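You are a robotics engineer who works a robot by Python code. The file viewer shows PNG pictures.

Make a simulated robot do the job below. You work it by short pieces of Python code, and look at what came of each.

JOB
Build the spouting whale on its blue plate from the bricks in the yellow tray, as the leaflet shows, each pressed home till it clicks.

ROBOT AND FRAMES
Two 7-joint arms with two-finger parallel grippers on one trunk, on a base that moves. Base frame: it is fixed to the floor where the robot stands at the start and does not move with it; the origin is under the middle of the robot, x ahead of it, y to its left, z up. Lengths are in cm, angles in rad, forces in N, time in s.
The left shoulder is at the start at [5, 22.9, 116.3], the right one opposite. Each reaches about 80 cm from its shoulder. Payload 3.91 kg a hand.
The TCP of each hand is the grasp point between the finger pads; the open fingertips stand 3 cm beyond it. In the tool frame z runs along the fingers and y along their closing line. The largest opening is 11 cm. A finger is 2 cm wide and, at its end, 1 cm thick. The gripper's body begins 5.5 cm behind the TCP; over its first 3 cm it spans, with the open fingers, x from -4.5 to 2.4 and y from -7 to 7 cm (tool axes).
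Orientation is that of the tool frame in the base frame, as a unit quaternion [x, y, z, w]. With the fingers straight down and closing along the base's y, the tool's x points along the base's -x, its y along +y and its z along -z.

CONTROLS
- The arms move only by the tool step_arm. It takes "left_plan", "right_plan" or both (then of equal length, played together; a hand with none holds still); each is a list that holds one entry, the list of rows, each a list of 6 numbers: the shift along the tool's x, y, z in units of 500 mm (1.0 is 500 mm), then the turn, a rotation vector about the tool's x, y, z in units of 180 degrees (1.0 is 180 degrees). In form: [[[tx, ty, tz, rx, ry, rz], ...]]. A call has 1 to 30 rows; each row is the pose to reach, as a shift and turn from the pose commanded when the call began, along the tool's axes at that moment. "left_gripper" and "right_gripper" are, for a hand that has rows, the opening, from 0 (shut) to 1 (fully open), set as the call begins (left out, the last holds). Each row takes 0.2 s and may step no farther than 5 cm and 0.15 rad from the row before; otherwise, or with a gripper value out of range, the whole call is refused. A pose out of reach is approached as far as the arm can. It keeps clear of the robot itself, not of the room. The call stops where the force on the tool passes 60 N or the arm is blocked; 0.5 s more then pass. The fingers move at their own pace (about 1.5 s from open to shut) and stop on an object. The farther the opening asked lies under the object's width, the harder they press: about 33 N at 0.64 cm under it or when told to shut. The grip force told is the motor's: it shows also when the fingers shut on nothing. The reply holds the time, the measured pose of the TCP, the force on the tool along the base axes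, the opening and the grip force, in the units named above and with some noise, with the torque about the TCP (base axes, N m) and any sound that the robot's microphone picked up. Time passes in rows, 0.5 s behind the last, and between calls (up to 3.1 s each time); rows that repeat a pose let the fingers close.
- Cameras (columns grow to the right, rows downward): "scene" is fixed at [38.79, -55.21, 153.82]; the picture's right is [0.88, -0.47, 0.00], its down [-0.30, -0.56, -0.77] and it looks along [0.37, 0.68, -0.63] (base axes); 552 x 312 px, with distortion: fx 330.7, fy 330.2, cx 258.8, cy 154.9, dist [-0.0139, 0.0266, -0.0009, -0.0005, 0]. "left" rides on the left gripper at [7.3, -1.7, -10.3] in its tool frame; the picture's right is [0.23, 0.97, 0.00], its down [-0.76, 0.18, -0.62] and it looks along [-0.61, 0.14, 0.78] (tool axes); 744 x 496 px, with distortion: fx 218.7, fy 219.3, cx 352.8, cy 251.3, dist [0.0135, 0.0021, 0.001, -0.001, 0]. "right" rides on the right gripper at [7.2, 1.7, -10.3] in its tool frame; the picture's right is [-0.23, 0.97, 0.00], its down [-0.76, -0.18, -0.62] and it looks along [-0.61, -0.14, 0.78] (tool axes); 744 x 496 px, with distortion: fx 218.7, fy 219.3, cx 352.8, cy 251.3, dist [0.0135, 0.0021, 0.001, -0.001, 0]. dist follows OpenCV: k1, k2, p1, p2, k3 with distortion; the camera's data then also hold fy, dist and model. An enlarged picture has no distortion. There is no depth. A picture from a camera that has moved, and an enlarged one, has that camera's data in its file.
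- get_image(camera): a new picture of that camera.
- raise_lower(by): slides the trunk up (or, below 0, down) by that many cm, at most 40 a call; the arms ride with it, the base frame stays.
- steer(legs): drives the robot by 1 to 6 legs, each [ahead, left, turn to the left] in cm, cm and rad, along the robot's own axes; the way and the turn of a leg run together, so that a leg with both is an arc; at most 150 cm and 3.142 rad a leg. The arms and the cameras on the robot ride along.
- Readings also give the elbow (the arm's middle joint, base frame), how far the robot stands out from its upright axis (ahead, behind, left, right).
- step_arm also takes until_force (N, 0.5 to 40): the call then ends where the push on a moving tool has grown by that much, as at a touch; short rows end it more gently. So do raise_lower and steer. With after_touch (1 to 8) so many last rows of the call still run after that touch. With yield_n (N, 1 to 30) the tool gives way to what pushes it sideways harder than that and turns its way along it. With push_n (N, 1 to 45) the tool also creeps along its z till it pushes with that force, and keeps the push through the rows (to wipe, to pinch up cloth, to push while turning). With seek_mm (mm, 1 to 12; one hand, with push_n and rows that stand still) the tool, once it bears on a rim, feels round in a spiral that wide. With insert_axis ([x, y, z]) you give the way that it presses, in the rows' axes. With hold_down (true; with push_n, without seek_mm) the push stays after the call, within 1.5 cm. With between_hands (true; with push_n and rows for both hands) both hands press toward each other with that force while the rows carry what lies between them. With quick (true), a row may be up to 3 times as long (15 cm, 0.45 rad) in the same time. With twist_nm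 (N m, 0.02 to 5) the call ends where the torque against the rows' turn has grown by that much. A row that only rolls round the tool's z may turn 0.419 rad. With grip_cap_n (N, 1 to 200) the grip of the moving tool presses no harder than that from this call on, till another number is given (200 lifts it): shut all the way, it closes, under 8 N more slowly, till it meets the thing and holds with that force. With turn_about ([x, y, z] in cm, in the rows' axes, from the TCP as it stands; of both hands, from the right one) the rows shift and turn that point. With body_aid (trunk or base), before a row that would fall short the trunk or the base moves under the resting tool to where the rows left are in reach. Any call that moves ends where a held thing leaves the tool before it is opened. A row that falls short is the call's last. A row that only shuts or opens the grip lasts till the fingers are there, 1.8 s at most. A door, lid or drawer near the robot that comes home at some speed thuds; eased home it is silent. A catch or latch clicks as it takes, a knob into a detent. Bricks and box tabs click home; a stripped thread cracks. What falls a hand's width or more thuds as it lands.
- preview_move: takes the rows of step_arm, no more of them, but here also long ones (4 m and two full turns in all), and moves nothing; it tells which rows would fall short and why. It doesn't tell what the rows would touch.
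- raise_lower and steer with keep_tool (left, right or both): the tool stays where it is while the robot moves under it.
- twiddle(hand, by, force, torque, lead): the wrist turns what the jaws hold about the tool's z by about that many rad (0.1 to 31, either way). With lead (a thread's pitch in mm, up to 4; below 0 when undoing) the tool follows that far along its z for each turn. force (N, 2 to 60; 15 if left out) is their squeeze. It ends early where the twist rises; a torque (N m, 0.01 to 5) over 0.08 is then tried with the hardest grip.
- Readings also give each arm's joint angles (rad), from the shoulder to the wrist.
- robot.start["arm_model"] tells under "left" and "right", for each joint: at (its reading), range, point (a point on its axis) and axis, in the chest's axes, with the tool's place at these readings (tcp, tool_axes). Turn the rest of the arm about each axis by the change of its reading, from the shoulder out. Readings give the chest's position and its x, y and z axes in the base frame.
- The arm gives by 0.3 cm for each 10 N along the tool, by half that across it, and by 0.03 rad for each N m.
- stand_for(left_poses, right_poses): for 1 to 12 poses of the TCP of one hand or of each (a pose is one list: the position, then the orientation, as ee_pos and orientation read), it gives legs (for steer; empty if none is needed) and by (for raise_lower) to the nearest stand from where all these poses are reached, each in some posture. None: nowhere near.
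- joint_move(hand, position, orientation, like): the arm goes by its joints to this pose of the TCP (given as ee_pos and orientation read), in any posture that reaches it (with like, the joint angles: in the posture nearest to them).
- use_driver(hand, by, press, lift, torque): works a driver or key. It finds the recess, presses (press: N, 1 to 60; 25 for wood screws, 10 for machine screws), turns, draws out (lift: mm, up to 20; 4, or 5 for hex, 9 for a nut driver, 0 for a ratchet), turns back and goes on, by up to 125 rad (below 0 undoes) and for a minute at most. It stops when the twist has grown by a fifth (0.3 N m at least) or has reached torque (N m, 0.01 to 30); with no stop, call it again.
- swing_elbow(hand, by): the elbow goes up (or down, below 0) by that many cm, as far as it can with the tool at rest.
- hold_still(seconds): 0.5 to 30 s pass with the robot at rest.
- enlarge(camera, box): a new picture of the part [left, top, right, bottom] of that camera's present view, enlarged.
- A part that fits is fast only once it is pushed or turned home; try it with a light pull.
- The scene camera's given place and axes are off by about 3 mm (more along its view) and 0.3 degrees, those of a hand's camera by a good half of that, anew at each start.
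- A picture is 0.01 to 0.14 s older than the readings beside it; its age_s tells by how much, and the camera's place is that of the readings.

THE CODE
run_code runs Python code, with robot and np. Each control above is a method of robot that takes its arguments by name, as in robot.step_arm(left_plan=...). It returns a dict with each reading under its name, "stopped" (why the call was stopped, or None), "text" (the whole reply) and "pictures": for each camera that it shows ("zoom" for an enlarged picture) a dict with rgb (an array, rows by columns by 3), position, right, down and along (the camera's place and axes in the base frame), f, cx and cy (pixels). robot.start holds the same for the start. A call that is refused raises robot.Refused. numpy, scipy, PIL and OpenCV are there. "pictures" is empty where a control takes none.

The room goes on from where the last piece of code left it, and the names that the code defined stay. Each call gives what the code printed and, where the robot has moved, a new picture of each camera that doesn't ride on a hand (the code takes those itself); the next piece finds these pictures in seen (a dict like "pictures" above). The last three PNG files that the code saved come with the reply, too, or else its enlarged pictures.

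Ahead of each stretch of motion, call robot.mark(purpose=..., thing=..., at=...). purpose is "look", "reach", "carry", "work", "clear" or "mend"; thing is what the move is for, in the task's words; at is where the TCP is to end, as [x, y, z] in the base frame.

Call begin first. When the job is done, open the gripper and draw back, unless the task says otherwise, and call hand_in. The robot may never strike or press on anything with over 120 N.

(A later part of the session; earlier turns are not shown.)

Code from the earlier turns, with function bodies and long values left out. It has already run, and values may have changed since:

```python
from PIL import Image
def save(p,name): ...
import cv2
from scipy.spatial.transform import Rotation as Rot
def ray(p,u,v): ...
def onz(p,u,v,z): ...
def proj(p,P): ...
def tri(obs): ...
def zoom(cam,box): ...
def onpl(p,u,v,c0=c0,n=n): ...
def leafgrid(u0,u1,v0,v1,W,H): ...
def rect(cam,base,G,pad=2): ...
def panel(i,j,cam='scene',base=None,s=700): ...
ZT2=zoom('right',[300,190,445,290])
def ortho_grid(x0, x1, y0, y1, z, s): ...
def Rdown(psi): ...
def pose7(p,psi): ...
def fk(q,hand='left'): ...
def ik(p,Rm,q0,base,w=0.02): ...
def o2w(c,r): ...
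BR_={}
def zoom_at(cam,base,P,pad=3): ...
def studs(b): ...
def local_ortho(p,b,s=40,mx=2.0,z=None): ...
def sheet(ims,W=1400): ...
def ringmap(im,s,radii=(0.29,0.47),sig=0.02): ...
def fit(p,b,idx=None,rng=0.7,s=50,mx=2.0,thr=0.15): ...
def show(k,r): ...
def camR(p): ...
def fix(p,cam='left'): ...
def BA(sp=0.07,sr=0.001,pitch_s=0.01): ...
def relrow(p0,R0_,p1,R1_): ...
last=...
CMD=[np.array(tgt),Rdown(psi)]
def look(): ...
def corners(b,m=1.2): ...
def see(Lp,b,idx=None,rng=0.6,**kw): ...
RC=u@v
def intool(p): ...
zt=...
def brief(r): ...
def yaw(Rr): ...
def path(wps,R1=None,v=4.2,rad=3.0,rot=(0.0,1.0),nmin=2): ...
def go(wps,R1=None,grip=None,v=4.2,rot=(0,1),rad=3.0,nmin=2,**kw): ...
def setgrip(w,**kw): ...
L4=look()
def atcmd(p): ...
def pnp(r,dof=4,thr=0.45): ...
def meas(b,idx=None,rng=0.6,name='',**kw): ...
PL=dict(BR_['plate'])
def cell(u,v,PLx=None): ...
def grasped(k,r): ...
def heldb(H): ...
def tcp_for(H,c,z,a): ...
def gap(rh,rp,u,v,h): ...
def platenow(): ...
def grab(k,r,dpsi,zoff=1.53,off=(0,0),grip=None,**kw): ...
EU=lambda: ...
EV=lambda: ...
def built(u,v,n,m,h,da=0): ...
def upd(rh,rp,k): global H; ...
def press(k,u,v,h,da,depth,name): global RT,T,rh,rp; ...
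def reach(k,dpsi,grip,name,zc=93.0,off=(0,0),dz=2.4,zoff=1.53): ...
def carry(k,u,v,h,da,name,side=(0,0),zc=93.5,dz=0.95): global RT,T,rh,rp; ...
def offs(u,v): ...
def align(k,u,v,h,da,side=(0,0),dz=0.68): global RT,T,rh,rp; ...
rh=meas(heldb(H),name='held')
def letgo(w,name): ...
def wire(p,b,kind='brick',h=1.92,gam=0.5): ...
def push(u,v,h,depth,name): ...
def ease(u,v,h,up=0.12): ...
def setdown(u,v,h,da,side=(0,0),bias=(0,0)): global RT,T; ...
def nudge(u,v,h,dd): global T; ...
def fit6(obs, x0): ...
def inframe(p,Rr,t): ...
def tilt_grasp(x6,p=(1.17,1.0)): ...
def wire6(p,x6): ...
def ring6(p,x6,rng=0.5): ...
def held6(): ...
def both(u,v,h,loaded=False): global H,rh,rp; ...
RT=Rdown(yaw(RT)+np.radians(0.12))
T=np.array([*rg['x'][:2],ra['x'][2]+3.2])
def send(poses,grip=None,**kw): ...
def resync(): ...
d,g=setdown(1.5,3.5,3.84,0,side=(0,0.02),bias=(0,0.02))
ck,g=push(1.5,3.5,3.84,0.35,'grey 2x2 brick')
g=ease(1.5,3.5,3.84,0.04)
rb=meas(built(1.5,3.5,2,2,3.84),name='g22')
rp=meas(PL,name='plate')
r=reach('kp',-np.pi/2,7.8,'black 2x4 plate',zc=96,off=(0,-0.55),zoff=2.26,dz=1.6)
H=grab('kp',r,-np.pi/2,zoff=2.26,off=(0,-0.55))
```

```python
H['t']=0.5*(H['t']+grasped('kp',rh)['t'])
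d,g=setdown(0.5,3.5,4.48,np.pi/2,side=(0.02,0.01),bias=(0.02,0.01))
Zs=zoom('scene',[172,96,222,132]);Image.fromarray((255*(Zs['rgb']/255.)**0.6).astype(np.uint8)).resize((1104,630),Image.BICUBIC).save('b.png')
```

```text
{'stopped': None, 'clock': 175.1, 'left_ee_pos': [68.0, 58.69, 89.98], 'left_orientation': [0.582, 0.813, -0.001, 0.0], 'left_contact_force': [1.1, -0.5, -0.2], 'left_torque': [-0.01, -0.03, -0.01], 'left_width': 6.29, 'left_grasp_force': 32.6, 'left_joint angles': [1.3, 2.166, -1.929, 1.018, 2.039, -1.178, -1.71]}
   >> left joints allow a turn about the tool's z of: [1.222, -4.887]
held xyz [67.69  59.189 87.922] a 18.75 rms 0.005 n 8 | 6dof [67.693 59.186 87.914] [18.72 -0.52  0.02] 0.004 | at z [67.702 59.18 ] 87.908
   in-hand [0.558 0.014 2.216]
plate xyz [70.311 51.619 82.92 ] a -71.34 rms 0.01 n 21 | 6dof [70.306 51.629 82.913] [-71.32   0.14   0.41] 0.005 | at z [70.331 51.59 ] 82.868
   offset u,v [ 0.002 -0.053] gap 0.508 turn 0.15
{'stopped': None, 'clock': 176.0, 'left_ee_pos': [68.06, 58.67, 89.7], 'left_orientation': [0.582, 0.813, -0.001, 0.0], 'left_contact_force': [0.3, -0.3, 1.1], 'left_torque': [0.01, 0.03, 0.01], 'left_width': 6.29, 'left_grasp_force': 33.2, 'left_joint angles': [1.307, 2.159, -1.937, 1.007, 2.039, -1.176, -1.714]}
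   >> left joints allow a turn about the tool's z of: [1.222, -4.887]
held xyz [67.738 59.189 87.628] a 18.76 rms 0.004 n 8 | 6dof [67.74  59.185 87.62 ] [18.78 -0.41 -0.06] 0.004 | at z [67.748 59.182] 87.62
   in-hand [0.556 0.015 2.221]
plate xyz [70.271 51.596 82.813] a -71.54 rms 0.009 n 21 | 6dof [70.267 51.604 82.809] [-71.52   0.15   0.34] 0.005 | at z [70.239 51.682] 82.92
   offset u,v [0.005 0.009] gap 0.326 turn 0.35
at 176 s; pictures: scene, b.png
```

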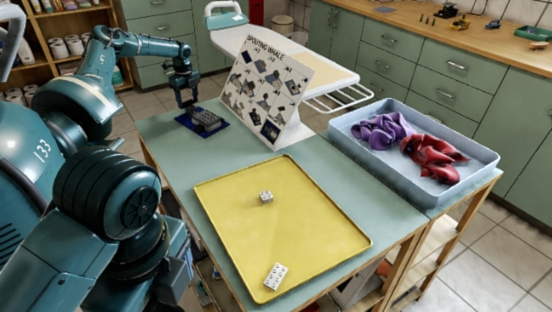

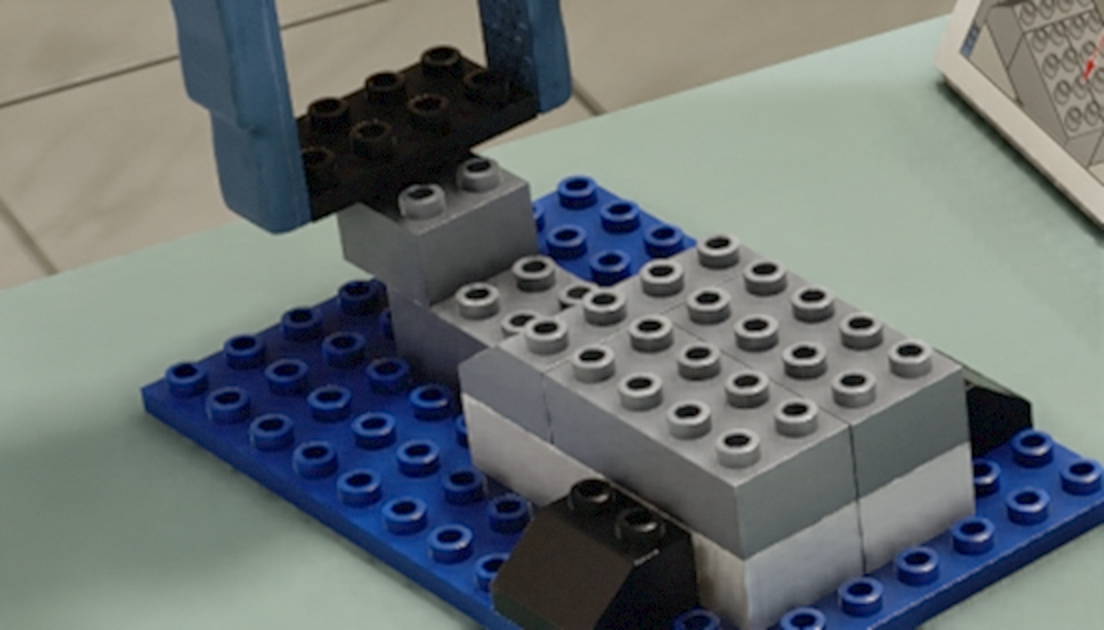

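```python
RT=Rdown(yaw(RT)-np.radians(0.2))
robot.mark(purpose='work',thing='black 2x4 plate',at=T.tolist())
res=send([(T+[0,0,dz],RT) for dz in (0.1,0.0,-0.1)])
d,g=both(0.5,3.5,4.48,True)
def sc(box=[172,96,222,132],name='b.png'):
    Zs=zoom('scene',box);Image.fromarray((255*(Zs['rgb']/255.)**0.6).astype(np.uint8)).resize((1104,630),Image.BICUBIC).save(name)
sc()
```

```text
{'stopped': None, 'clock': 176.8, 'left_ee_pos': [68.04, 58.84, 89.75], 'left_orientation': [0.585, 0.811, 0.001, 0.0], 'left_contact_force': [0.2, -0.2, 5.5], 'left_torque': [0.02, -0.01, 0.01], 'left_width': 6.29, 'left_grasp_force': 33.1, 'left_joint angles': [1.312, 2.159, -1.943, 1.005, 2.037, -1.173, -1.721]}
   >> left joints allow a turn about the tool's z of: [1.222, -5.061]
held xyz [67.737 59.193 87.316] a 18.56 rms 0.005 n 8 | 6dof [67.739 59.189 87.307] [18.57 -0.43 -0.06] 0.004 | at z [67.749 59.183] 87.3
   in-hand [0.56  0.014 2.214]
plate xyz [70.3   51.579 82.615] a -71.28 rms 0.008 n 21 | 6dof [70.294 51.59  82.616] [-71.3   -0.02   0.36] 0.004 | at z [70.274 51.649] 82.699
   offset u,v [-0.02   0.024] gap 0.205 turn -0.11
at 177 s; pictures: scene, b.png
```

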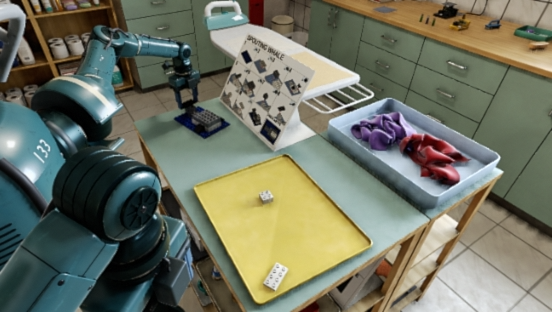

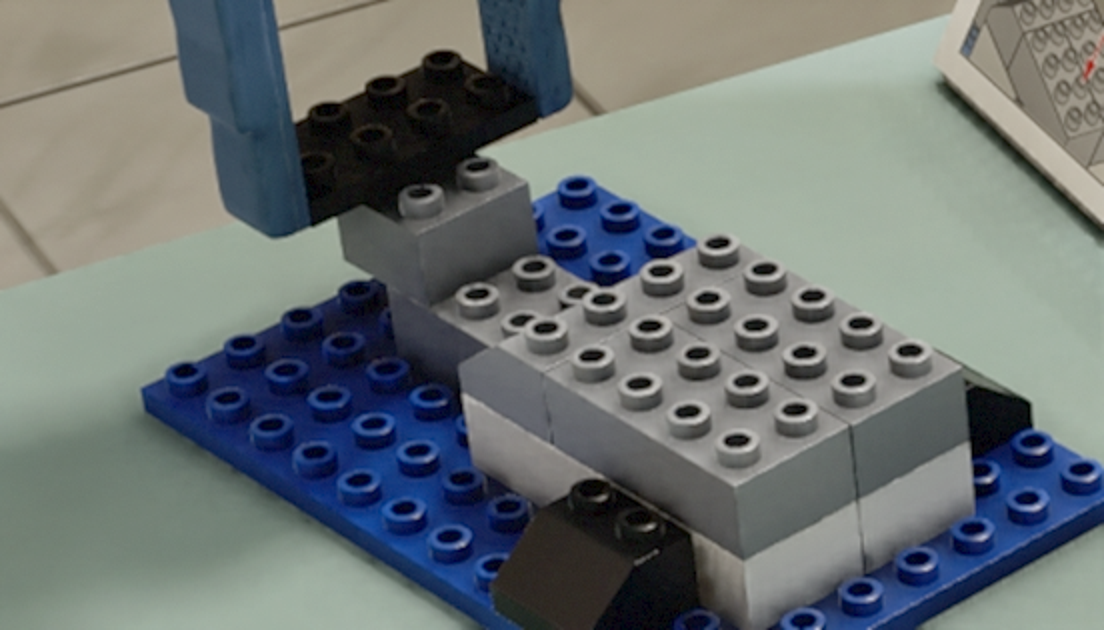

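```python
res=send([(T+[0,0,dz],RT) for dz in (-0.19,-0.27)])
d,g=both(0.5,3.5,4.48,True);sc()
```

```text
{'stopped': None, 'clock': 177.5, 'left_ee_pos': [67.93, 58.69, 89.58], 'left_orientation': [0.585, 0.811, 0.001, 0.0], 'left_contact_force': [0.7, 0.5, 5.3], 'left_torque': [0.0, -0.01, -0.02], 'left_width': 6.29, 'left_grasp_force': 32.6, 'left_joint angles': [1.318, 2.157, -1.95, 1.005, 2.037, -1.169, -1.721]}
   >> left joints allow a turn about the tool's z of: [1.222, -5.061]
held xyz [67.74  59.189 87.137] a 18.56 rms 0.004 n 8 | 6dof [67.742 59.186 87.13 ] [18.56 -0.42 -0.04] 0.004 | at z [67.749 59.183] 87.13
   in-hand [0.555 0.015 2.222]
plate xyz [70.306 51.582 82.643] a -71.25 rms 0.009 n 21 | 6dof [70.299 51.595 82.644] [-71.27  -0.04   0.38] 0.005 | at z [70.289 51.635] 82.699
   offset u,v [-0.019  0.023] gap 0.007 turn -0.15
at 178 s; pictures: scene, b.png
```

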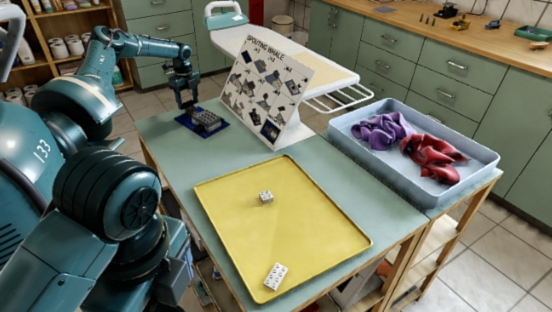

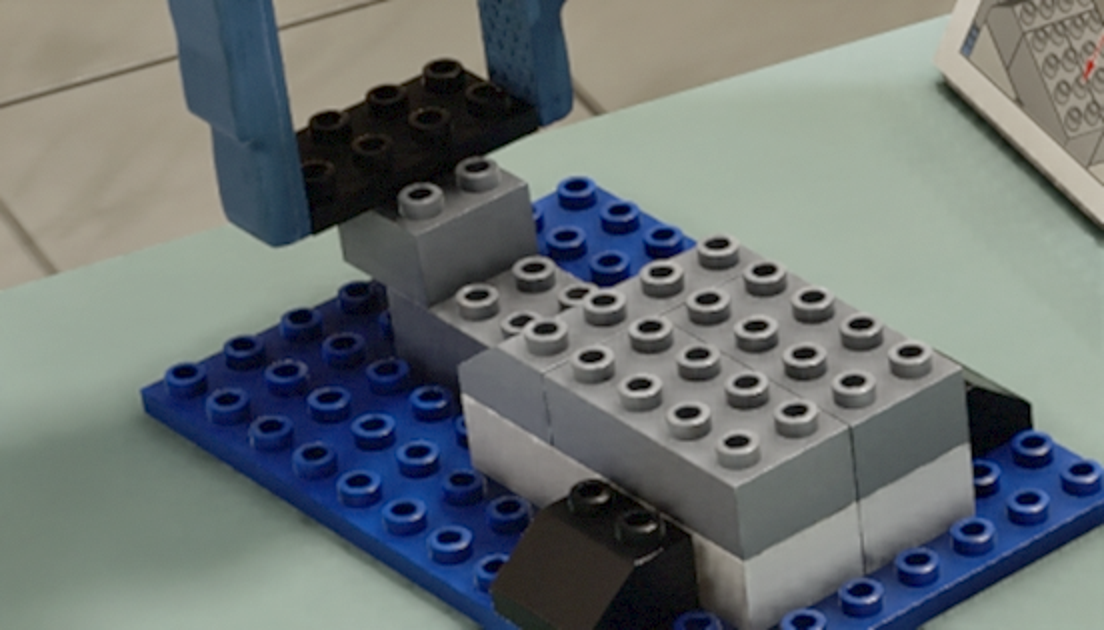

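```python
res=send([(T+[0,0,dz],RT) for dz in (-0.35,-0.41)])
d,g=both(0.5,3.5,4.48,True);sc()
```

```text
{'stopped': None, 'clock': 178.1, 'left_ee_pos': [67.92, 58.7, 89.57], 'left_orientation': [0.585, 0.811, 0.0, 0.001], 'left_contact_force': [-0.3, 1.1, 9.6], 'left_torque': [-0.02, 0.04, 0.0], 'left_width': 6.29, 'left_grasp_force': 32.5, 'left_joint angles': [1.321, 2.155, -1.951, 1.004, 2.037, -1.169, -1.723]}
   >> left joints allow a turn about the tool's z of: [1.222, -5.061]
held xyz [67.74  59.19  86.998] a 18.56 rms 0.004 n 8 | 6dof [67.742 59.186 86.99 ] [18.55 -0.5  -0.01] 0.003 | at z [67.749 59.183] 86.99
   in-hand [0.556 0.015 2.221]
plate xyz [70.31  51.577 82.504] a -71.24 rms 0.009 n 21 | 6dof [70.303 51.59  82.506] [-71.26  -0.03   0.41] 0.004 | at z [70.287 51.634] 82.569
   offset u,v [-0.025  0.021] gap 0.006 turn -0.15
at 178 s; pictures: scene, b.png
```

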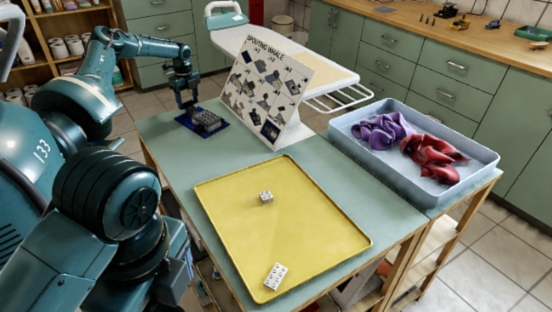

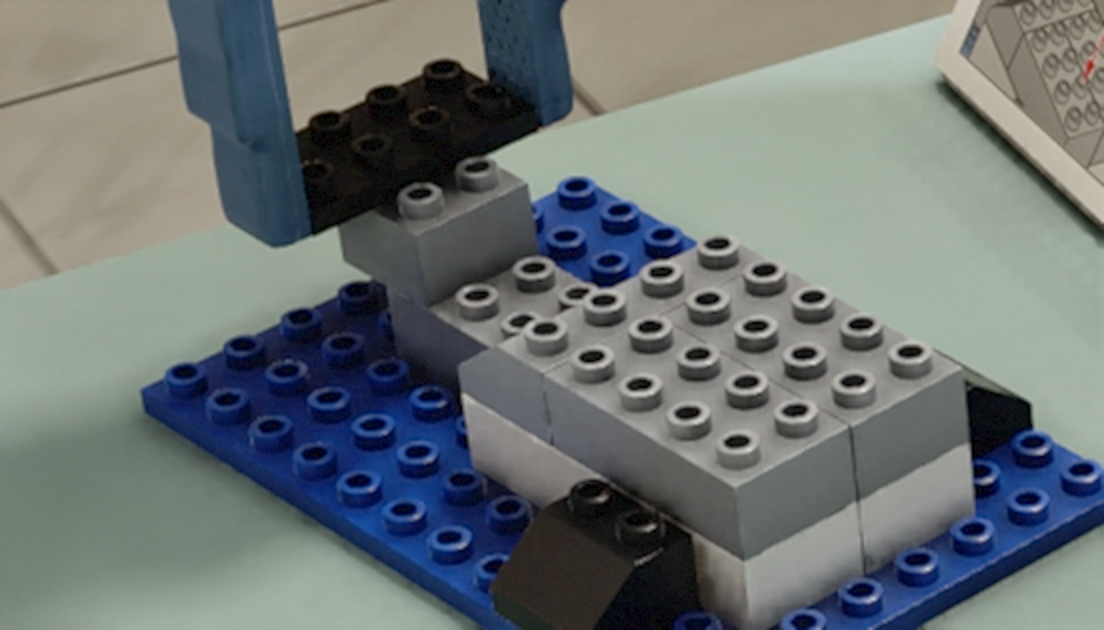

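```python
print(res['text'][-300:],[k for k in res])
res=send([(T+[0,0,dz],RT) for dz in (-0.1,0.15,0.15,0.15,0.15)])
d,g=both(0.5,3.5,4.48);sc()
```

```text
allow a turn about the tool's z of: [1.222, -5.061]
trunk travel left (down, up): [-38.2, 12.1]
robot x, y, heading: [15.15, 2.63, -0.804]
stands out: [45.3, 29.5, 83.1, 41.3]
chest position: [15.06, 2.57, 116.24]
chest axes: [[0.6936, -0.7204, 0.0], [0.7204, 0.6936, 0.001], [-0.0007, -0.0007, 1.0]] ['stopped', 'text', 'clock', 'left_ee_pos', 'left_orientation', 'left_contact_force', 'left_torque', 'left_width', 'left_grasp_force', 'left_joint angles', 'left_elbow', 'right_ee_pos', 'right_orientation', 'right_contact_force', 'right_torque', 'right_width', 'right_grasp_force', 'right_joint angles', 'right_elbow', "left joints allow a turn about the tool's z of", 'trunk travel left (down, up)', 'robot x, y, heading', 'stands out', 'chest position', 'chest axes', 'pictures']
{'stopped': None, 'clock': 179.2, 'left_ee_pos': [68.07, 58.69, 89.75], 'left_orientation': [0.586, 0.81, -0.001, -0.001], 'left_contact_force': [0.4, 1.1, -0.1], 'left_torque': [0.05, 0.0, 0.03], 'left_width': 6.29, 'left_grasp_force': 33.0, 'left_joint angles': [1.312, 2.161, -1.941, 1.011, 2.035, -1.175, -1.719]}
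   >> left_mean force: [0.12, -0.13, -0.5]
   >> left joints allow a turn about the tool's z of: [1.222, -5.061]
   >> heard: click
held xyz [67.739 59.191 87.561] a 18.54 rms 0.005 n 8 | 6dof [67.741 59.187 87.553] [18.54 -0.46 -0.03] 0.004 | at z [67.749 59.183] 87.55
   in-hand [0.557 0.015 2.219]
plate xyz [70.312 51.598 83.004] a -71.18 rms 0.016 n 19 | 6dof [70.299 51.622 82.998] [-71.23   0.11   0.84] 0.004 | at z [70.352 51.536] 82.92
   offset u,v [-0.005  0.022] gap 0.066 turn -0.22
at 179 s; pictures: scene, b.png
```

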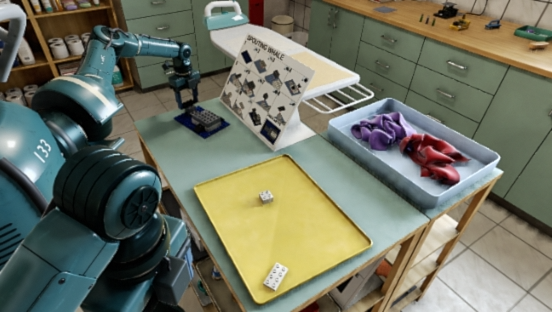

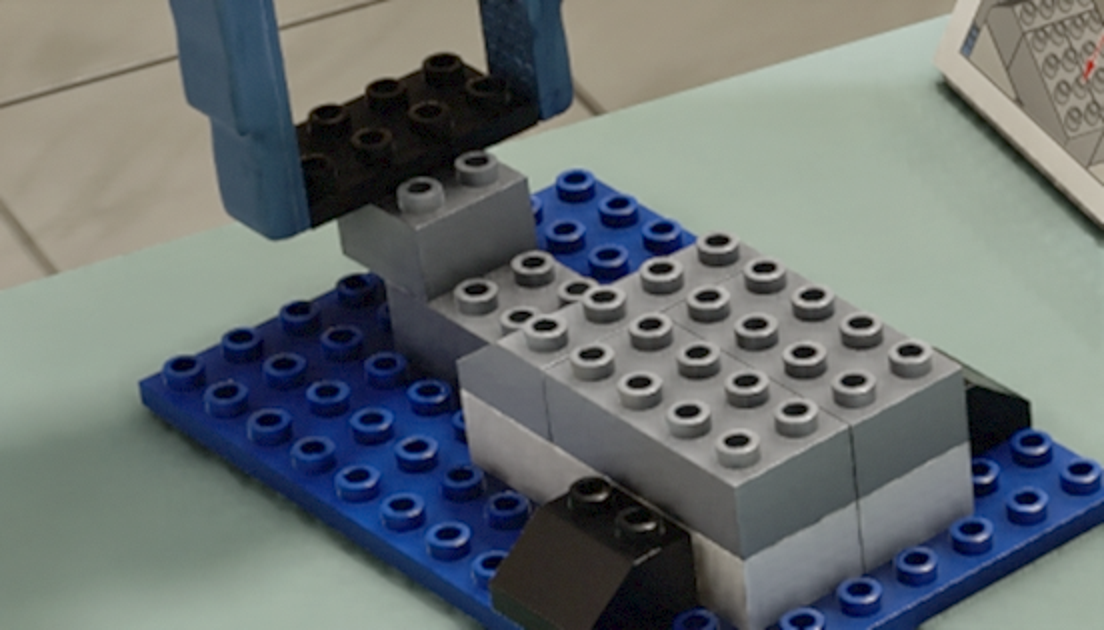

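```python
res=send([(T+[0,0,dz],RT) for dz in (0.04,-0.06)])
d,g=both(0.5,3.5,4.48)
robot.mark(purpose='clear',thing='black 2x4 plate',at=(T+[0,0,2.5]).tolist())
send([(T+[0,0,dz],RT) for dz in (-0.04,-0.04,-0.04,-0.04,0.9,2.5)],7.8)
rk=meas(built(0.5,3.5,4,2,4.48,np.pi/2),name='kp');rp=meas(PL,name='plate');gap(rk,rp,0.5,3.5,4.48)
sc([176,98,212,124]);save(zoom('left',[290,140,420,260]),'a.png')
```

```text
{'stopped': None, 'clock': 179.8, 'left_ee_pos': [67.93, 58.72, 89.56], 'left_orientation': [0.586, 0.81, -0.001, -0.001], 'left_contact_force': [0.3, -0.4, 2.1], 'left_torque': [-0.01, 0.03, 0.04], 'left_width': 6.29, 'left_grasp_force': 32.9, 'left_joint angles': [1.318, 2.157, -1.948, 1.005, 2.035, -1.171, -1.721]}
   >> left joints allow a turn about the tool's z of: [1.222, -5.061]
held xyz [67.739 59.189 87.348] a 18.55 rms 0.004 n 8 | 6dof [67.741 59.186 87.341] [18.54 -0.45 -0.  ] 0.004 | at z [67.749 59.183] 87.34
   in-hand [0.556 0.015 2.221]
plate xyz [70.305 51.599 82.851] a -71.26 rms 0.009 n 21 | 6dof [70.3   51.61  82.849] [-71.25   0.07   0.37] 0.005 | at z [70.286 51.668] 82.92
   offset u,v [-0.003  0.016] gap 0.009 turn -0.14
{'stopped': None, 'clock': 181.7, 'left_ee_pos': [67.9, 58.7, 92.08], 'left_orientation': [0.586, 0.81, -0.001, -0.001], 'left_contact_force': [-0.2, -0.8, 0.1], 'left_torque': [0.01, -0.04, 0.02], 'left_width': 7.78, 'left_grasp_force': 0.0, 'left_joint angles': [1.26, 2.187, -1.859, 1.035, 2.026, -1.216, -1.709]}
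   >> left joints allow a turn about the tool's z of: [1.222, -5.061]
kp xyz [67.72  59.305 87.424] a 18.58 rms 0.002 n 8 | 6dof [67.72  59.307 87.426] [18.53 -0.04  0.14] 0.002 | at z [67.719 59.294] 87.4
plate xyz [70.299 51.698 82.896] a -71.23 rms 0.009 n 31 | 6dof [70.296 51.705 82.893] [-71.21   0.04   0.39] 0.006 | at z [70.29  51.718] 82.92
   offset u,v [-0.033  0.006] gap 0.048 turn -0.19
at 182 s; pictures: scene, b.png, a.png
```

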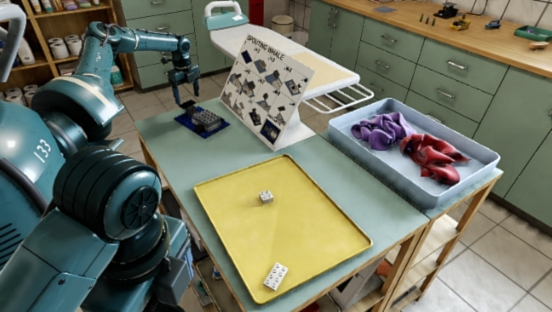

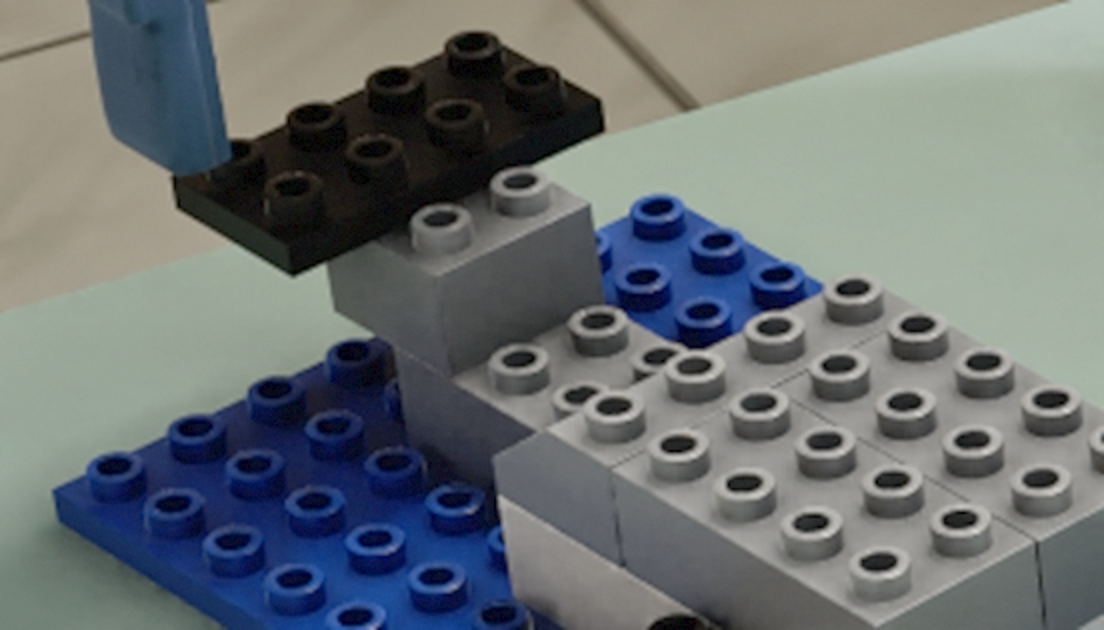

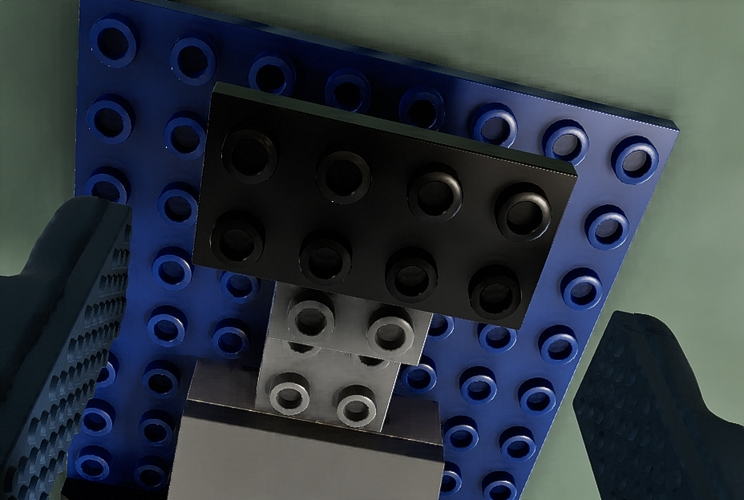

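```python
PL.update(c=rp['x'][:2].copy()+[0.07,-0.05],z=82.85,a=rp['x'][3])
r=reach('w22',0,4.6,'white 2x2 brick',zc=96)
assert len(r['obs'])==4
H=grab('w22',r,0,zoff=1.55);FIXH=True
assert 2.9<last['left_width']<3.25
carry('w22',8.5,3.5,5.76,0,'white 2x2 brick',zc=96.5,dz=0.9)
print(grasped('w22',rh))
REF=(8,3.5,5,4,3.84);both(8.5,3.5,5.76)
```

```text
{'stopped': None, 'clock': 185.5, 'left_ee_pos': [72.68, 3.49, 88.45], 'left_orientation': [0.726, 0.687, 0.0, -0.002], 'left_contact_force': [-1.0, -0.1, -0.6], 'left_torque': [0.0, 0.01, 0.01], 'left_width': 4.61, 'left_grasp_force': 0.0, 'left_joint angles': [0.827, 1.37, -1.012, 1.838, 1.395, -1.445, -0.382]}
   >> left joints allow a turn about the tool's z of: [2.618, -3.316]
w22 xyz [72.271  3.434 84.52 ] a -93.28 rms 0.003 n 4 | 6dof [72.275  3.408 84.468] [-93.27   0.22  -0.92] 0.001 | at z [72.273  3.417] 84.488
{'stopped': None, 'clock': 186.6, 'left_ee_pos': [72.43, 3.47, 86.26], 'left_orientation': [0.726, 0.687, 0.0, -0.001], 'left_contact_force': [0.1, -1.0, 0.4], 'left_torque': [0.01, 0.01, -0.02], 'left_width': 4.61, 'left_grasp_force': 0.0, 'left_joint angles': [0.843, 1.358, -1.098, 1.824, 1.372, -1.377, -0.37]}
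   >> left joints allow a turn about the tool's z of: [2.618, -3.316]
{'stopped': None, 'clock': 187.5, 'left_ee_pos': [72.38, 3.5, 86.25], 'left_orientation': [0.726, 0.687, -0.001, -0.002], 'left_contact_force': [0.7, 0.3, 0.5], 'left_torque': [-0.04, -0.01, 0.01], 'left_width': 3.02, 'left_grasp_force': 32.8, 'left_joint angles': [0.841, 1.36, -1.096, 1.826, 1.372, -1.377, -0.37]}
   >> left_mean force: [-0.03, -0.29, -0.03]
   >> left joints allow a turn about the tool's z of: [2.618, -3.316]
held xyz [72.304  3.439 84.437] a -93.31 rms 0.007 n 4 | 6dof [72.315  3.381 84.338] [-93.52  -0.34  -2.11] 0.003 | at z [72.294  3.493] 84.52
{'k': 'w22', 't': array([0.00724048, 0.03273199, 1.63299999]), 'da': np.float64(-0.000634950493228148)}
[71.89 47.09 90.24] -71.19378544998821
{'stopped': None, 'clock': 191.4, 'left_ee_pos': [71.97, 47.18, 91.05], 'left_orientation': [0.583, 0.813, 0.001, 0.0], 'left_contact_force': [-0.4, 0.1, 0.2], 'left_torque': [-0.05, -0.02, 0.03], 'left_width': 3.02, 'left_grasp_force': 33.0, 'left_joint angles': [1.073, 2.15, -1.707, 1.395, 1.972, -1.091, -1.312]}
   >> left joints allow a turn about the tool's z of: [1.745, -4.712]
held xyz [71.876 47.122 89.57 ] a -71.06 rms 0.008 n 4 | 6dof [71.91  47.07  89.467] [-71.34  -0.56  -2.23] 0.002 | at z [71.889 47.084] 89.51
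plate xyz [70.27  51.601 82.911] a -71.27 rms 0.011 n 26 | 6dof [70.273 51.602 82.911] [-71.27  -0.22   0.1 ] 0.01 | at z [70.28  51.596] 82.85
   offset u,v [-0.043  0.082] gap 0.899 turn 0.2
{'k': 'w22', 't': array([0.03779858, 0.00275539, 1.57252296]), 'da': np.float64(0.002286065958323924)}
held xyz [71.875 47.122 89.571] a -71.06 rms 0.007 n 4 | 6dof [71.909 47.071 89.469] [-71.35  -0.61  -2.21] 0.002 | at z [71.894 47.095] 89.51
   in-hand [0.038 0.003 1.572]
plate xyz [70.271 51.6   82.913] a -71.27 rms 0.01 n 24 | 6dof [70.274 51.602 82.912] [-71.28  -0.25   0.1 ] 0.009 | at z [70.279 51.594] 82.85
   offset u,v [-0.013  0.112] gap 0.837 turn 0.04
ref xyz [71.555 47.832 86.819] a -71.22 rms 0.007 n 10 | 6dof [71.549 47.836 86.825] [-71.37  -0.71   0.39] 0.006 | at z [71.568 47.809] 86.753
   offset u,v [0.006 0.105] gap 0.771 turn 0.02
at 191 s; pictures: scene, a.png
```

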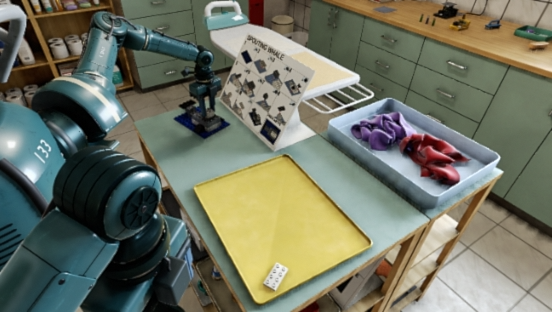

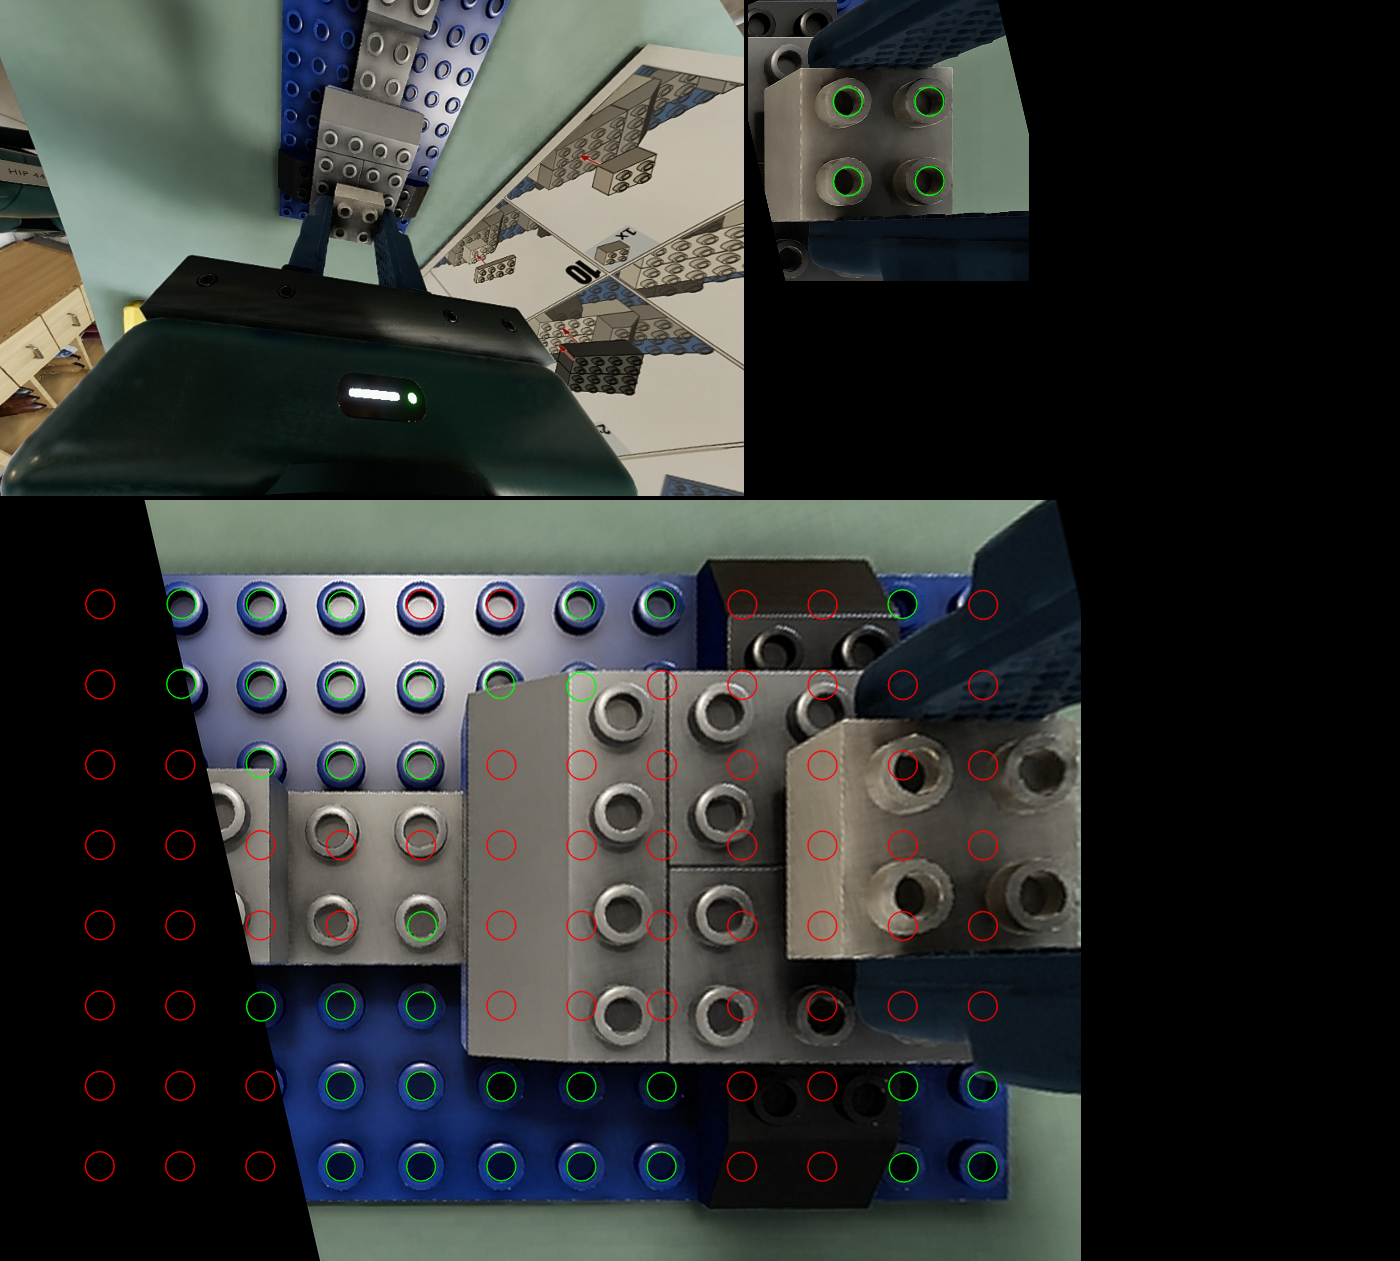

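```python
H['t']=np.array([0.03,0.022,1.585])
zh=atcmd(zoom('left',[305,165,410,250]));Image.fromarray(wire(zh,heldb(H),gam=0.8)).save('b.png')
REF=(6.5,3.5,2,4,3.84);both(8.5,3.5,5.76)
d,g=setdown(8.5,3.5,5.76,0)
assert np.linalg.norm(d)<0.045 or g<0.35
ck,g=push(8.5,3.5,5.76,0.65,'white 2x2 brick');print(ck,g)
```

```text
held xyz [71.869 47.133 89.588] a -70.92 rms 0.008 n 4 | 6dof [71.905 47.08  89.483] [-71.1   -0.27  -2.1 ] 0.004 | at z [71.878 47.115] 89.558
   in-hand [0.051 0.    1.555]
plate xyz [70.271 51.599 82.913] a -71.27 rms 0.01 n 25 | 6dof [70.273 51.601 82.911] [-71.28  -0.22   0.1 ] 0.009 | at z [70.279 51.594] 82.85
   offset u,v [-0.037  0.102] gap 0.885 turn 0.04
ref xyz [70.794 50.094 86.781] a -71.29 rms 0.004 n 8 | 6dof [70.792 50.101 86.808] [-71.47  -0.85   0.51] 0.003 | at z [70.796 50.082] 86.753
   offset u,v [-0.03  0.09] gap 0.857 turn 0.05
{'stopped': None, 'clock': 192.2, 'left_ee_pos': [71.87, 47.06, 90.79], 'left_orientation': [0.583, 0.813, 0.001, 0.0], 'left_contact_force': [-0.3, -0.1, -0.4], 'left_torque': [-0.02, 0.01, -0.01], 'left_width': 3.02, 'left_grasp_force': 33.3, 'left_joint angles': [1.075, 2.15, -1.714, 1.4, 1.97, -1.084, -1.311]}
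   >> left joints allow a turn about the tool's z of: [1.745, -4.712]
held xyz [71.787 47.083 89.307] a -71.06 rms 0.006 n 4 | 6dof [71.815 47.04  89.223] [-71.26  -0.4   -1.75] 0.003 | at z [71.802 47.057] 89.261
   in-hand [ 0.059 -0.003  1.539]
plate xyz [70.317 51.615 82.85 ] a -71.29 rms 0.011 n 24 | 6dof [70.318 51.615 82.85 ] [-71.29  -0.07   0.05] 0.011 | at z [70.306 51.629] 82.941
   offset u,v [-0.007 -0.036] gap 0.651 turn 0.01
ref xyz [70.841 50.102 86.712] a -71.33 rms 0.004 n 8 | 6dof [70.839 50.109 86.741] [-71.52  -0.91   0.38] 0.003 | at z [70.847 50.095] 86.69
   offset u,v [-0.008 -0.046] gap 0.629 turn 0.02
{'stopped': None, 'clock': 193.1, 'left_ee_pos': [71.78, 47.04, 90.57], 'left_orientation': [0.583, 0.813, 0.002, 0.0], 'left_contact_force': [-0.2, -1.0, 3.3], 'left_torque': [-0.03, 0.01, -0.07], 'left_width': 3.02, 'left_grasp_force': 33.3, 'left_joint angles': [1.079, 2.147, -1.724, 1.398, 1.97, -1.077, -1.312]}
   >> left joints allow a turn about the tool's z of: [1.745, -4.712]
held xyz [71.816 47.092 88.908] a -71.06 rms 0.006 n 4 | 6dof [71.841 47.055 88.834] [-71.28  -0.48  -1.59] 0.002 | at z [71.834 47.062] 88.852
   in-hand [ 0.064 -0.005  1.53 ]
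plate xyz [70.316 51.593 82.687] a -71.37 rms 0.013 n 26 | 6dof [70.32  51.596 82.687] [-71.38  -0.31   0.06] 0.012 | at z [70.292 51.61 ] 82.872
   offset u,v [-0.022  0.012] gap 0.405 turn 0.09
ref xyz [70.844 50.085 86.556] a -71.36 rms 0.004 n 8 | 6dof [70.841 50.094 86.59 ] [-71.59  -1.06   0.53] 0.003 | at z [70.848 50.083] 86.527
   offset u,v [-0.02  -0.008] gap 0.376 turn 0.08
{'stopped': None, 'clock': 193.9, 'left_ee_pos': [71.89, 47.08, 90.23], 'left_orientation': [0.583, 0.812, 0.002, 0.0], 'left_contact_force': [0.0, -1.0, 14.0], 'left_torque': [-0.04, 0.12, -0.05], 'left_width': 3.02, 'left_grasp_force': 32.3, 'left_joint angles': [1.084, 2.138, -1.738, 1.389, 1.974, -1.066, -1.316]}
   >> left joints allow a turn about the tool's z of: [1.745, -4.712]
   >> heard: click
held xyz [71.824 47.084 88.02 ] a -70.98 rms 0.007 n 4 | 6dof [71.857 47.034 87.922] [-71.14  -0.2   -1.93] 0.004 | at z [71.834 47.062] 87.982
   in-hand [ 0.054 -0.001  1.548]
plate xyz [70.302 51.596 82.145] a -71.33 rms 0.013 n 25 | 6dof [70.306 51.6   82.14 ] [-71.34  -0.32   0.01] 0.012 | at z [70.293 51.607] 82.21
   offset u,v [-0.014  0.02 ] gap 0.077 turn 0.05
ref xyz [70.844 50.08  85.99 ] a -71.35 rms 0.003 n 8 | 6dof [70.842 50.087 86.015] [-71.53  -0.82   0.34] 0.002 | at z [70.848 50.083] 85.985
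   offset u,v [-0.024 -0.007] gap 0.072 turn 0.06
True 0.07229410160318217
at 194 s; pictures: scene, b.png, a.png
```

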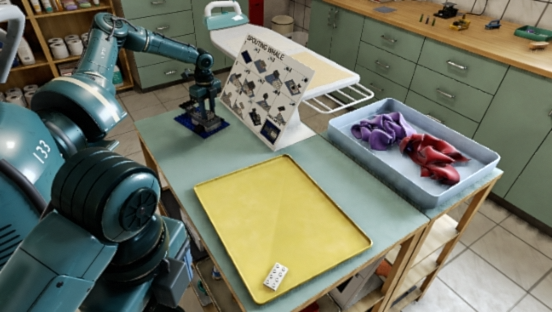

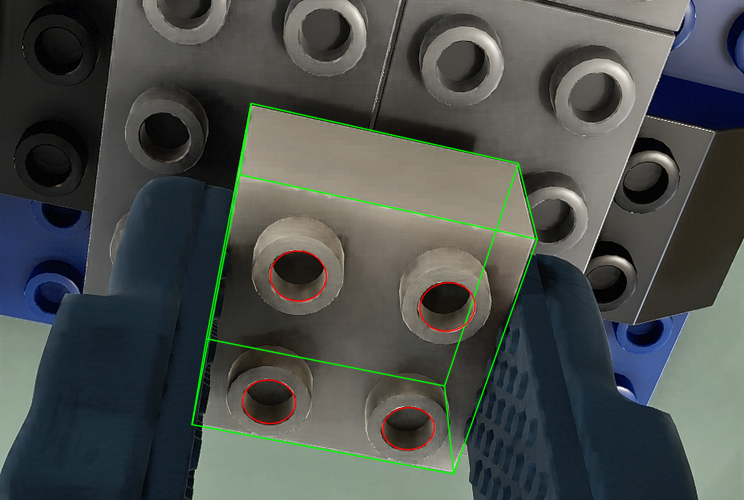

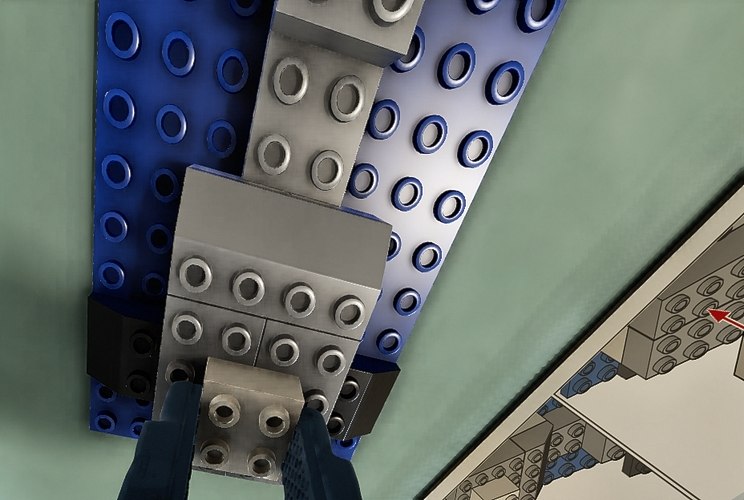

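```python
g=ease(8.5,3.5,5.76,0.15);assert g<0.11
letgo(4.4,'white 2x2 brick')
rb=meas(built(8.5,3.5,2,2,5.76),name='w22');ra=meas(built(*REF),name='ref');print(rb['x'][2]-ra['x'][2])
sc([192,106,226,130])
REF=None
r=reach('wp',-np.pi/2,7.6,'white 2x4 plate',zc=96,zoff=2.26,dz=2.0)
sheet([look()['rgb'],r['vis']],1500).save('a.png')
```

```text
{'stopped': None, 'clock': 194.6, 'left_ee_pos': [71.9, 47.08, 90.23], 'left_orientation': [0.583, 0.812, 0.002, 0.0], 'left_contact_force': [-0.4, -0.7, -0.4], 'left_torque': [-0.02, 0.0, 0.0], 'left_width': 3.02, 'left_grasp_force': 33.3, 'left_joint angles': [1.08, 2.143, -1.73, 1.398, 1.97, -1.07, -1.311]}
   >> left joints allow a turn about the tool's z of: [1.745, -4.712]
held xyz [71.817 47.093 88.837] a -71.09 rms 0.006 n 4 | 6dof [71.841 47.056 88.764] [-71.29  -0.44  -1.55] 0.002 | at z [71.834 47.062] 88.782
   in-hand [ 0.064 -0.004  1.53 ]
plate xyz [70.31  51.593 82.941] a -71.34 rms 0.014 n 24 | 6dof [70.313 51.595 82.939] [-71.35  -0.19  -0.01] 0.013 | at z [70.325 51.587] 82.872
   offset u,v [-0.02   0.015] gap 0.081 turn 0.06
ref xyz [70.841 50.081 86.792] a -71.34 rms 0.003 n 8 | 6dof [70.84  50.087 86.813] [-71.5   -0.71   0.21] 0.002 | at z [70.848 50.083] 86.781
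   offset u,v [-0.022 -0.005] gap 0.07 turn 0.06
{'stopped': None, 'clock': 195.2, 'left_ee_pos': [71.81, 47.07, 90.18], 'left_orientation': [0.583, 0.813, -0.003, 0.0], 'left_contact_force': [-1.0, -0.2, 0.2], 'left_torque': [-0.01, -0.03, 0.0], 'left_width': 4.44, 'left_grasp_force': 0.0, 'left_joint angles': [1.086, 2.138, -1.737, 1.386, 1.979, -1.075, -1.321]}
   >> left joints allow a turn about the tool's z of: [1.745, -4.712]
w22 xyz [71.859 47.023 88.686] a -71.16 rms 0.003 n 4 | 6dof [71.877 46.995 88.632] [-71.18   0.17  -1.02] 0.001 | at z [71.872 46.999] 88.632
ref xyz [70.857 50.069 86.752] a -71.45 rms 0.002 n 8 | 6dof [70.855 50.072 86.766] [-71.5   -0.26   0.69] 0.001 | at z [70.867 50.059] 86.712
1.9347443430167033
{'stopped': None, 'clock': 200.0, 'left_ee_pos': [62.57, -19.42, 87.65], 'left_orientation': [0.496, 0.868, -0.003, -0.002], 'left_contact_force': [-0.3, 0.4, -0.1], 'left_torque': [0.0, 0.02, -0.01], 'left_width': 7.65, 'left_grasp_force': 0.2, 'left_joint angles': [1.023, 0.646, -1.096, 1.625, 1.148, -1.702, 0.614]}
   >> left joints allow a turn about the tool's z of: [3.665, -2.618]
wp xyz [ 62.428 -19.289  83.052] a 30.58 rms 0.003 n 8 | 6dof [ 62.43  -19.292  83.044] [30.63 -0.24 -0.15] 0.003 | at z [ 62.372 -19.229] 83.209
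at 200 s; pictures: scene, b.png, a.png
```

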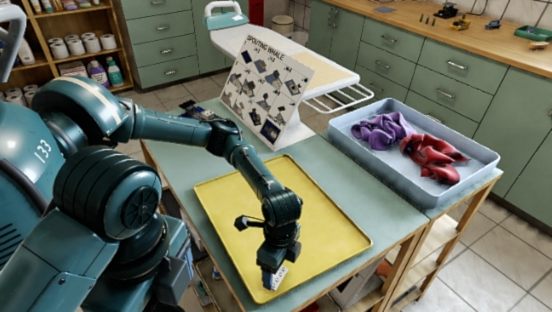

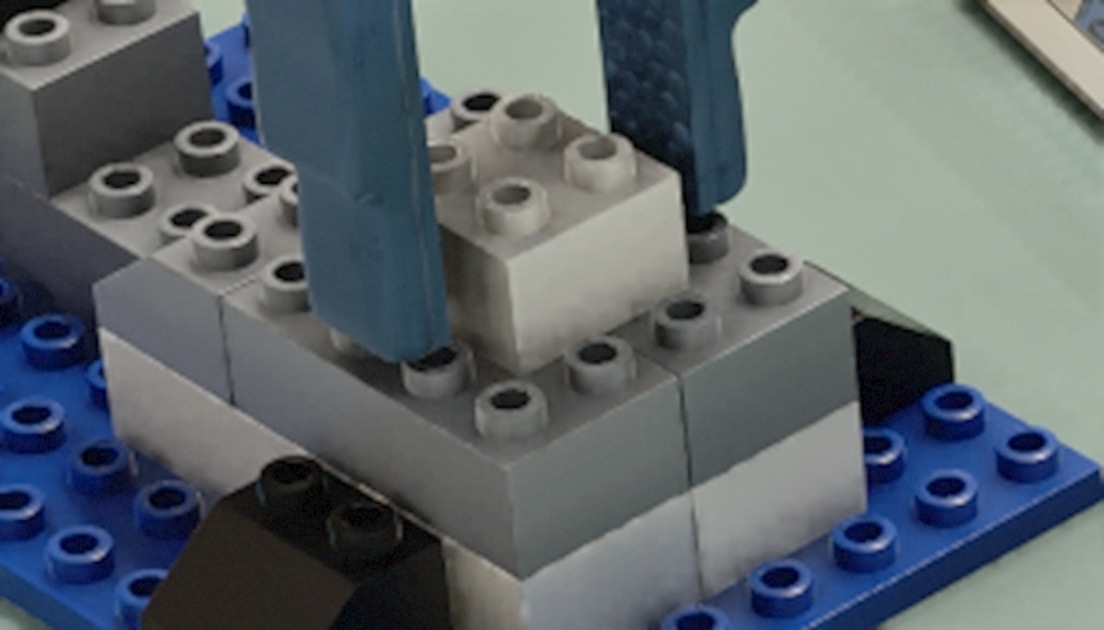

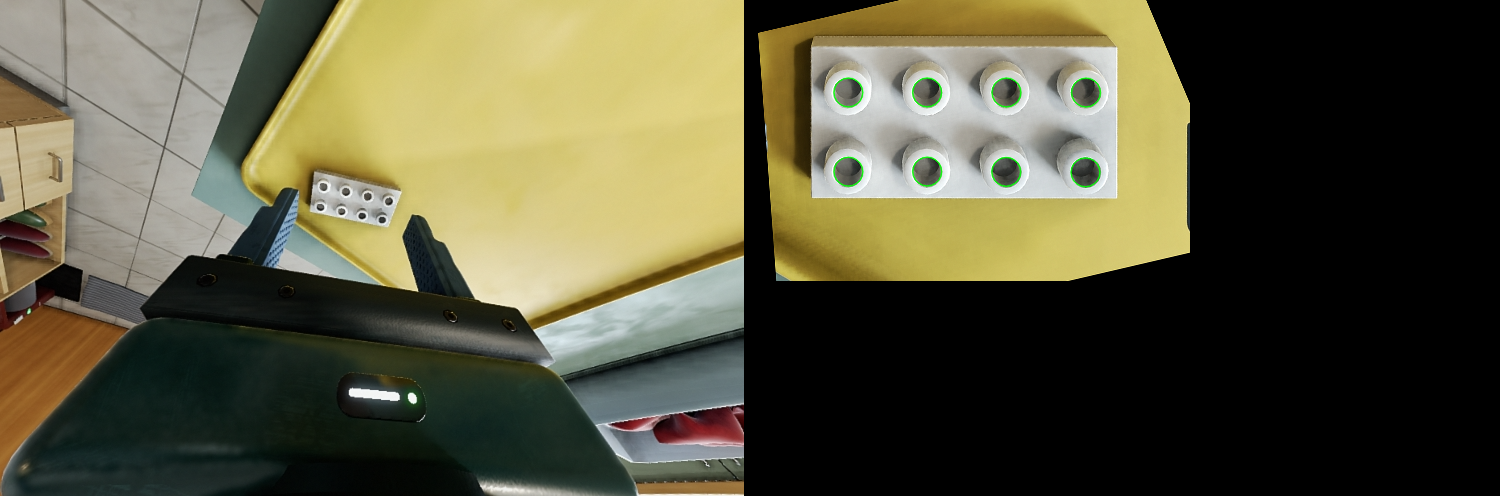

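```python
Lc=atcmd(L4);rim=[onz(Lc,*q,82.05).round(1) for q in ((278,188),(330,238))];print(rim)
assert max(p[1] for p in rim)<-22.7
H=grab('wp',r,-np.pi/2,zoff=2.28,grip=7.1);FIXH=True
assert 6.1<last['left_width']<6.45 and H['t'][2]<2.42
carry('wp',8.5,3.5,6.4,np.pi,'white 2x4 plate',zc=97.5,dz=0.95)
print(grasped('wp',rh))
REF=(8,3.5,5,4,3.84);both(8.5,3.5,6.4)
rk=meas(built(0.5,3.5,4,2,4.48,np.pi/2),name='kp');gap(rk,rp,0.5,3.5,4.48)
zt=zoom_at('left',atcmd(L4),np.r_[corners(built(1.5,3.5,4,4,4.48)),corners(built(1.5,3.5,4,4,0.5))],3);Image.fromarray((255*(zt['rgb']/255.)**0.6).astype(np.uint8)).save('b.png')
```

```text
[array([ 57.7, -22.6,  82. ]), array([ 63.5, -23.4,  82. ])]
Traceback (most recent call last):
  File "code79", line 2, in <module>
    assert max(p[1] for p in rim)<-22.7
           ^^^^^^^^^^^^^^^^^^^^^^^^^^^^
AssertionError
at 200 s; pictures: none, as the robot has not moved
```

```python
zz=atcmd(zoom('left',[240,150,380,260]));im=zz['rgb'].copy();x=r['x'];Rz=Rot.from_euler('z',x[3])
for off,col in ((0,(255,0,0)),(0.25,(0,0,255))):
    P=np.array([x[0],x[1],x[2]-1.04])+Rz.apply([[-3.5,-1+off,0],[-4.5,-1+off,0],[-4.5,1+off,0],[-3.5,1+off,0]]);print(P.round(1))
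    cv2.polylines(im,[proj(zz,P).astype(np.int32)],True,col,1)
zr=fix(ZT2,'right');im2=zr['rgb'].copy();cv2.polylines(im2,[proj(zr,P).astype(np.int32)],True,(255,0,0),1)
sheet([im,im2],1500).save('a.png')
```

```text
[[ 59.9 -21.9  82. ]
 [ 59.1 -22.4  82. ]
 [ 58.  -20.7  82. ]
 [ 58.9 -20.2  82. ]]
[[ 59.8 -21.7  82. ]
 [ 58.9 -22.2  82. ]
 [ 57.9 -20.5  82. ]
 [ 58.8 -20.   82. ]]
at 200 s; pictures: a.png
```

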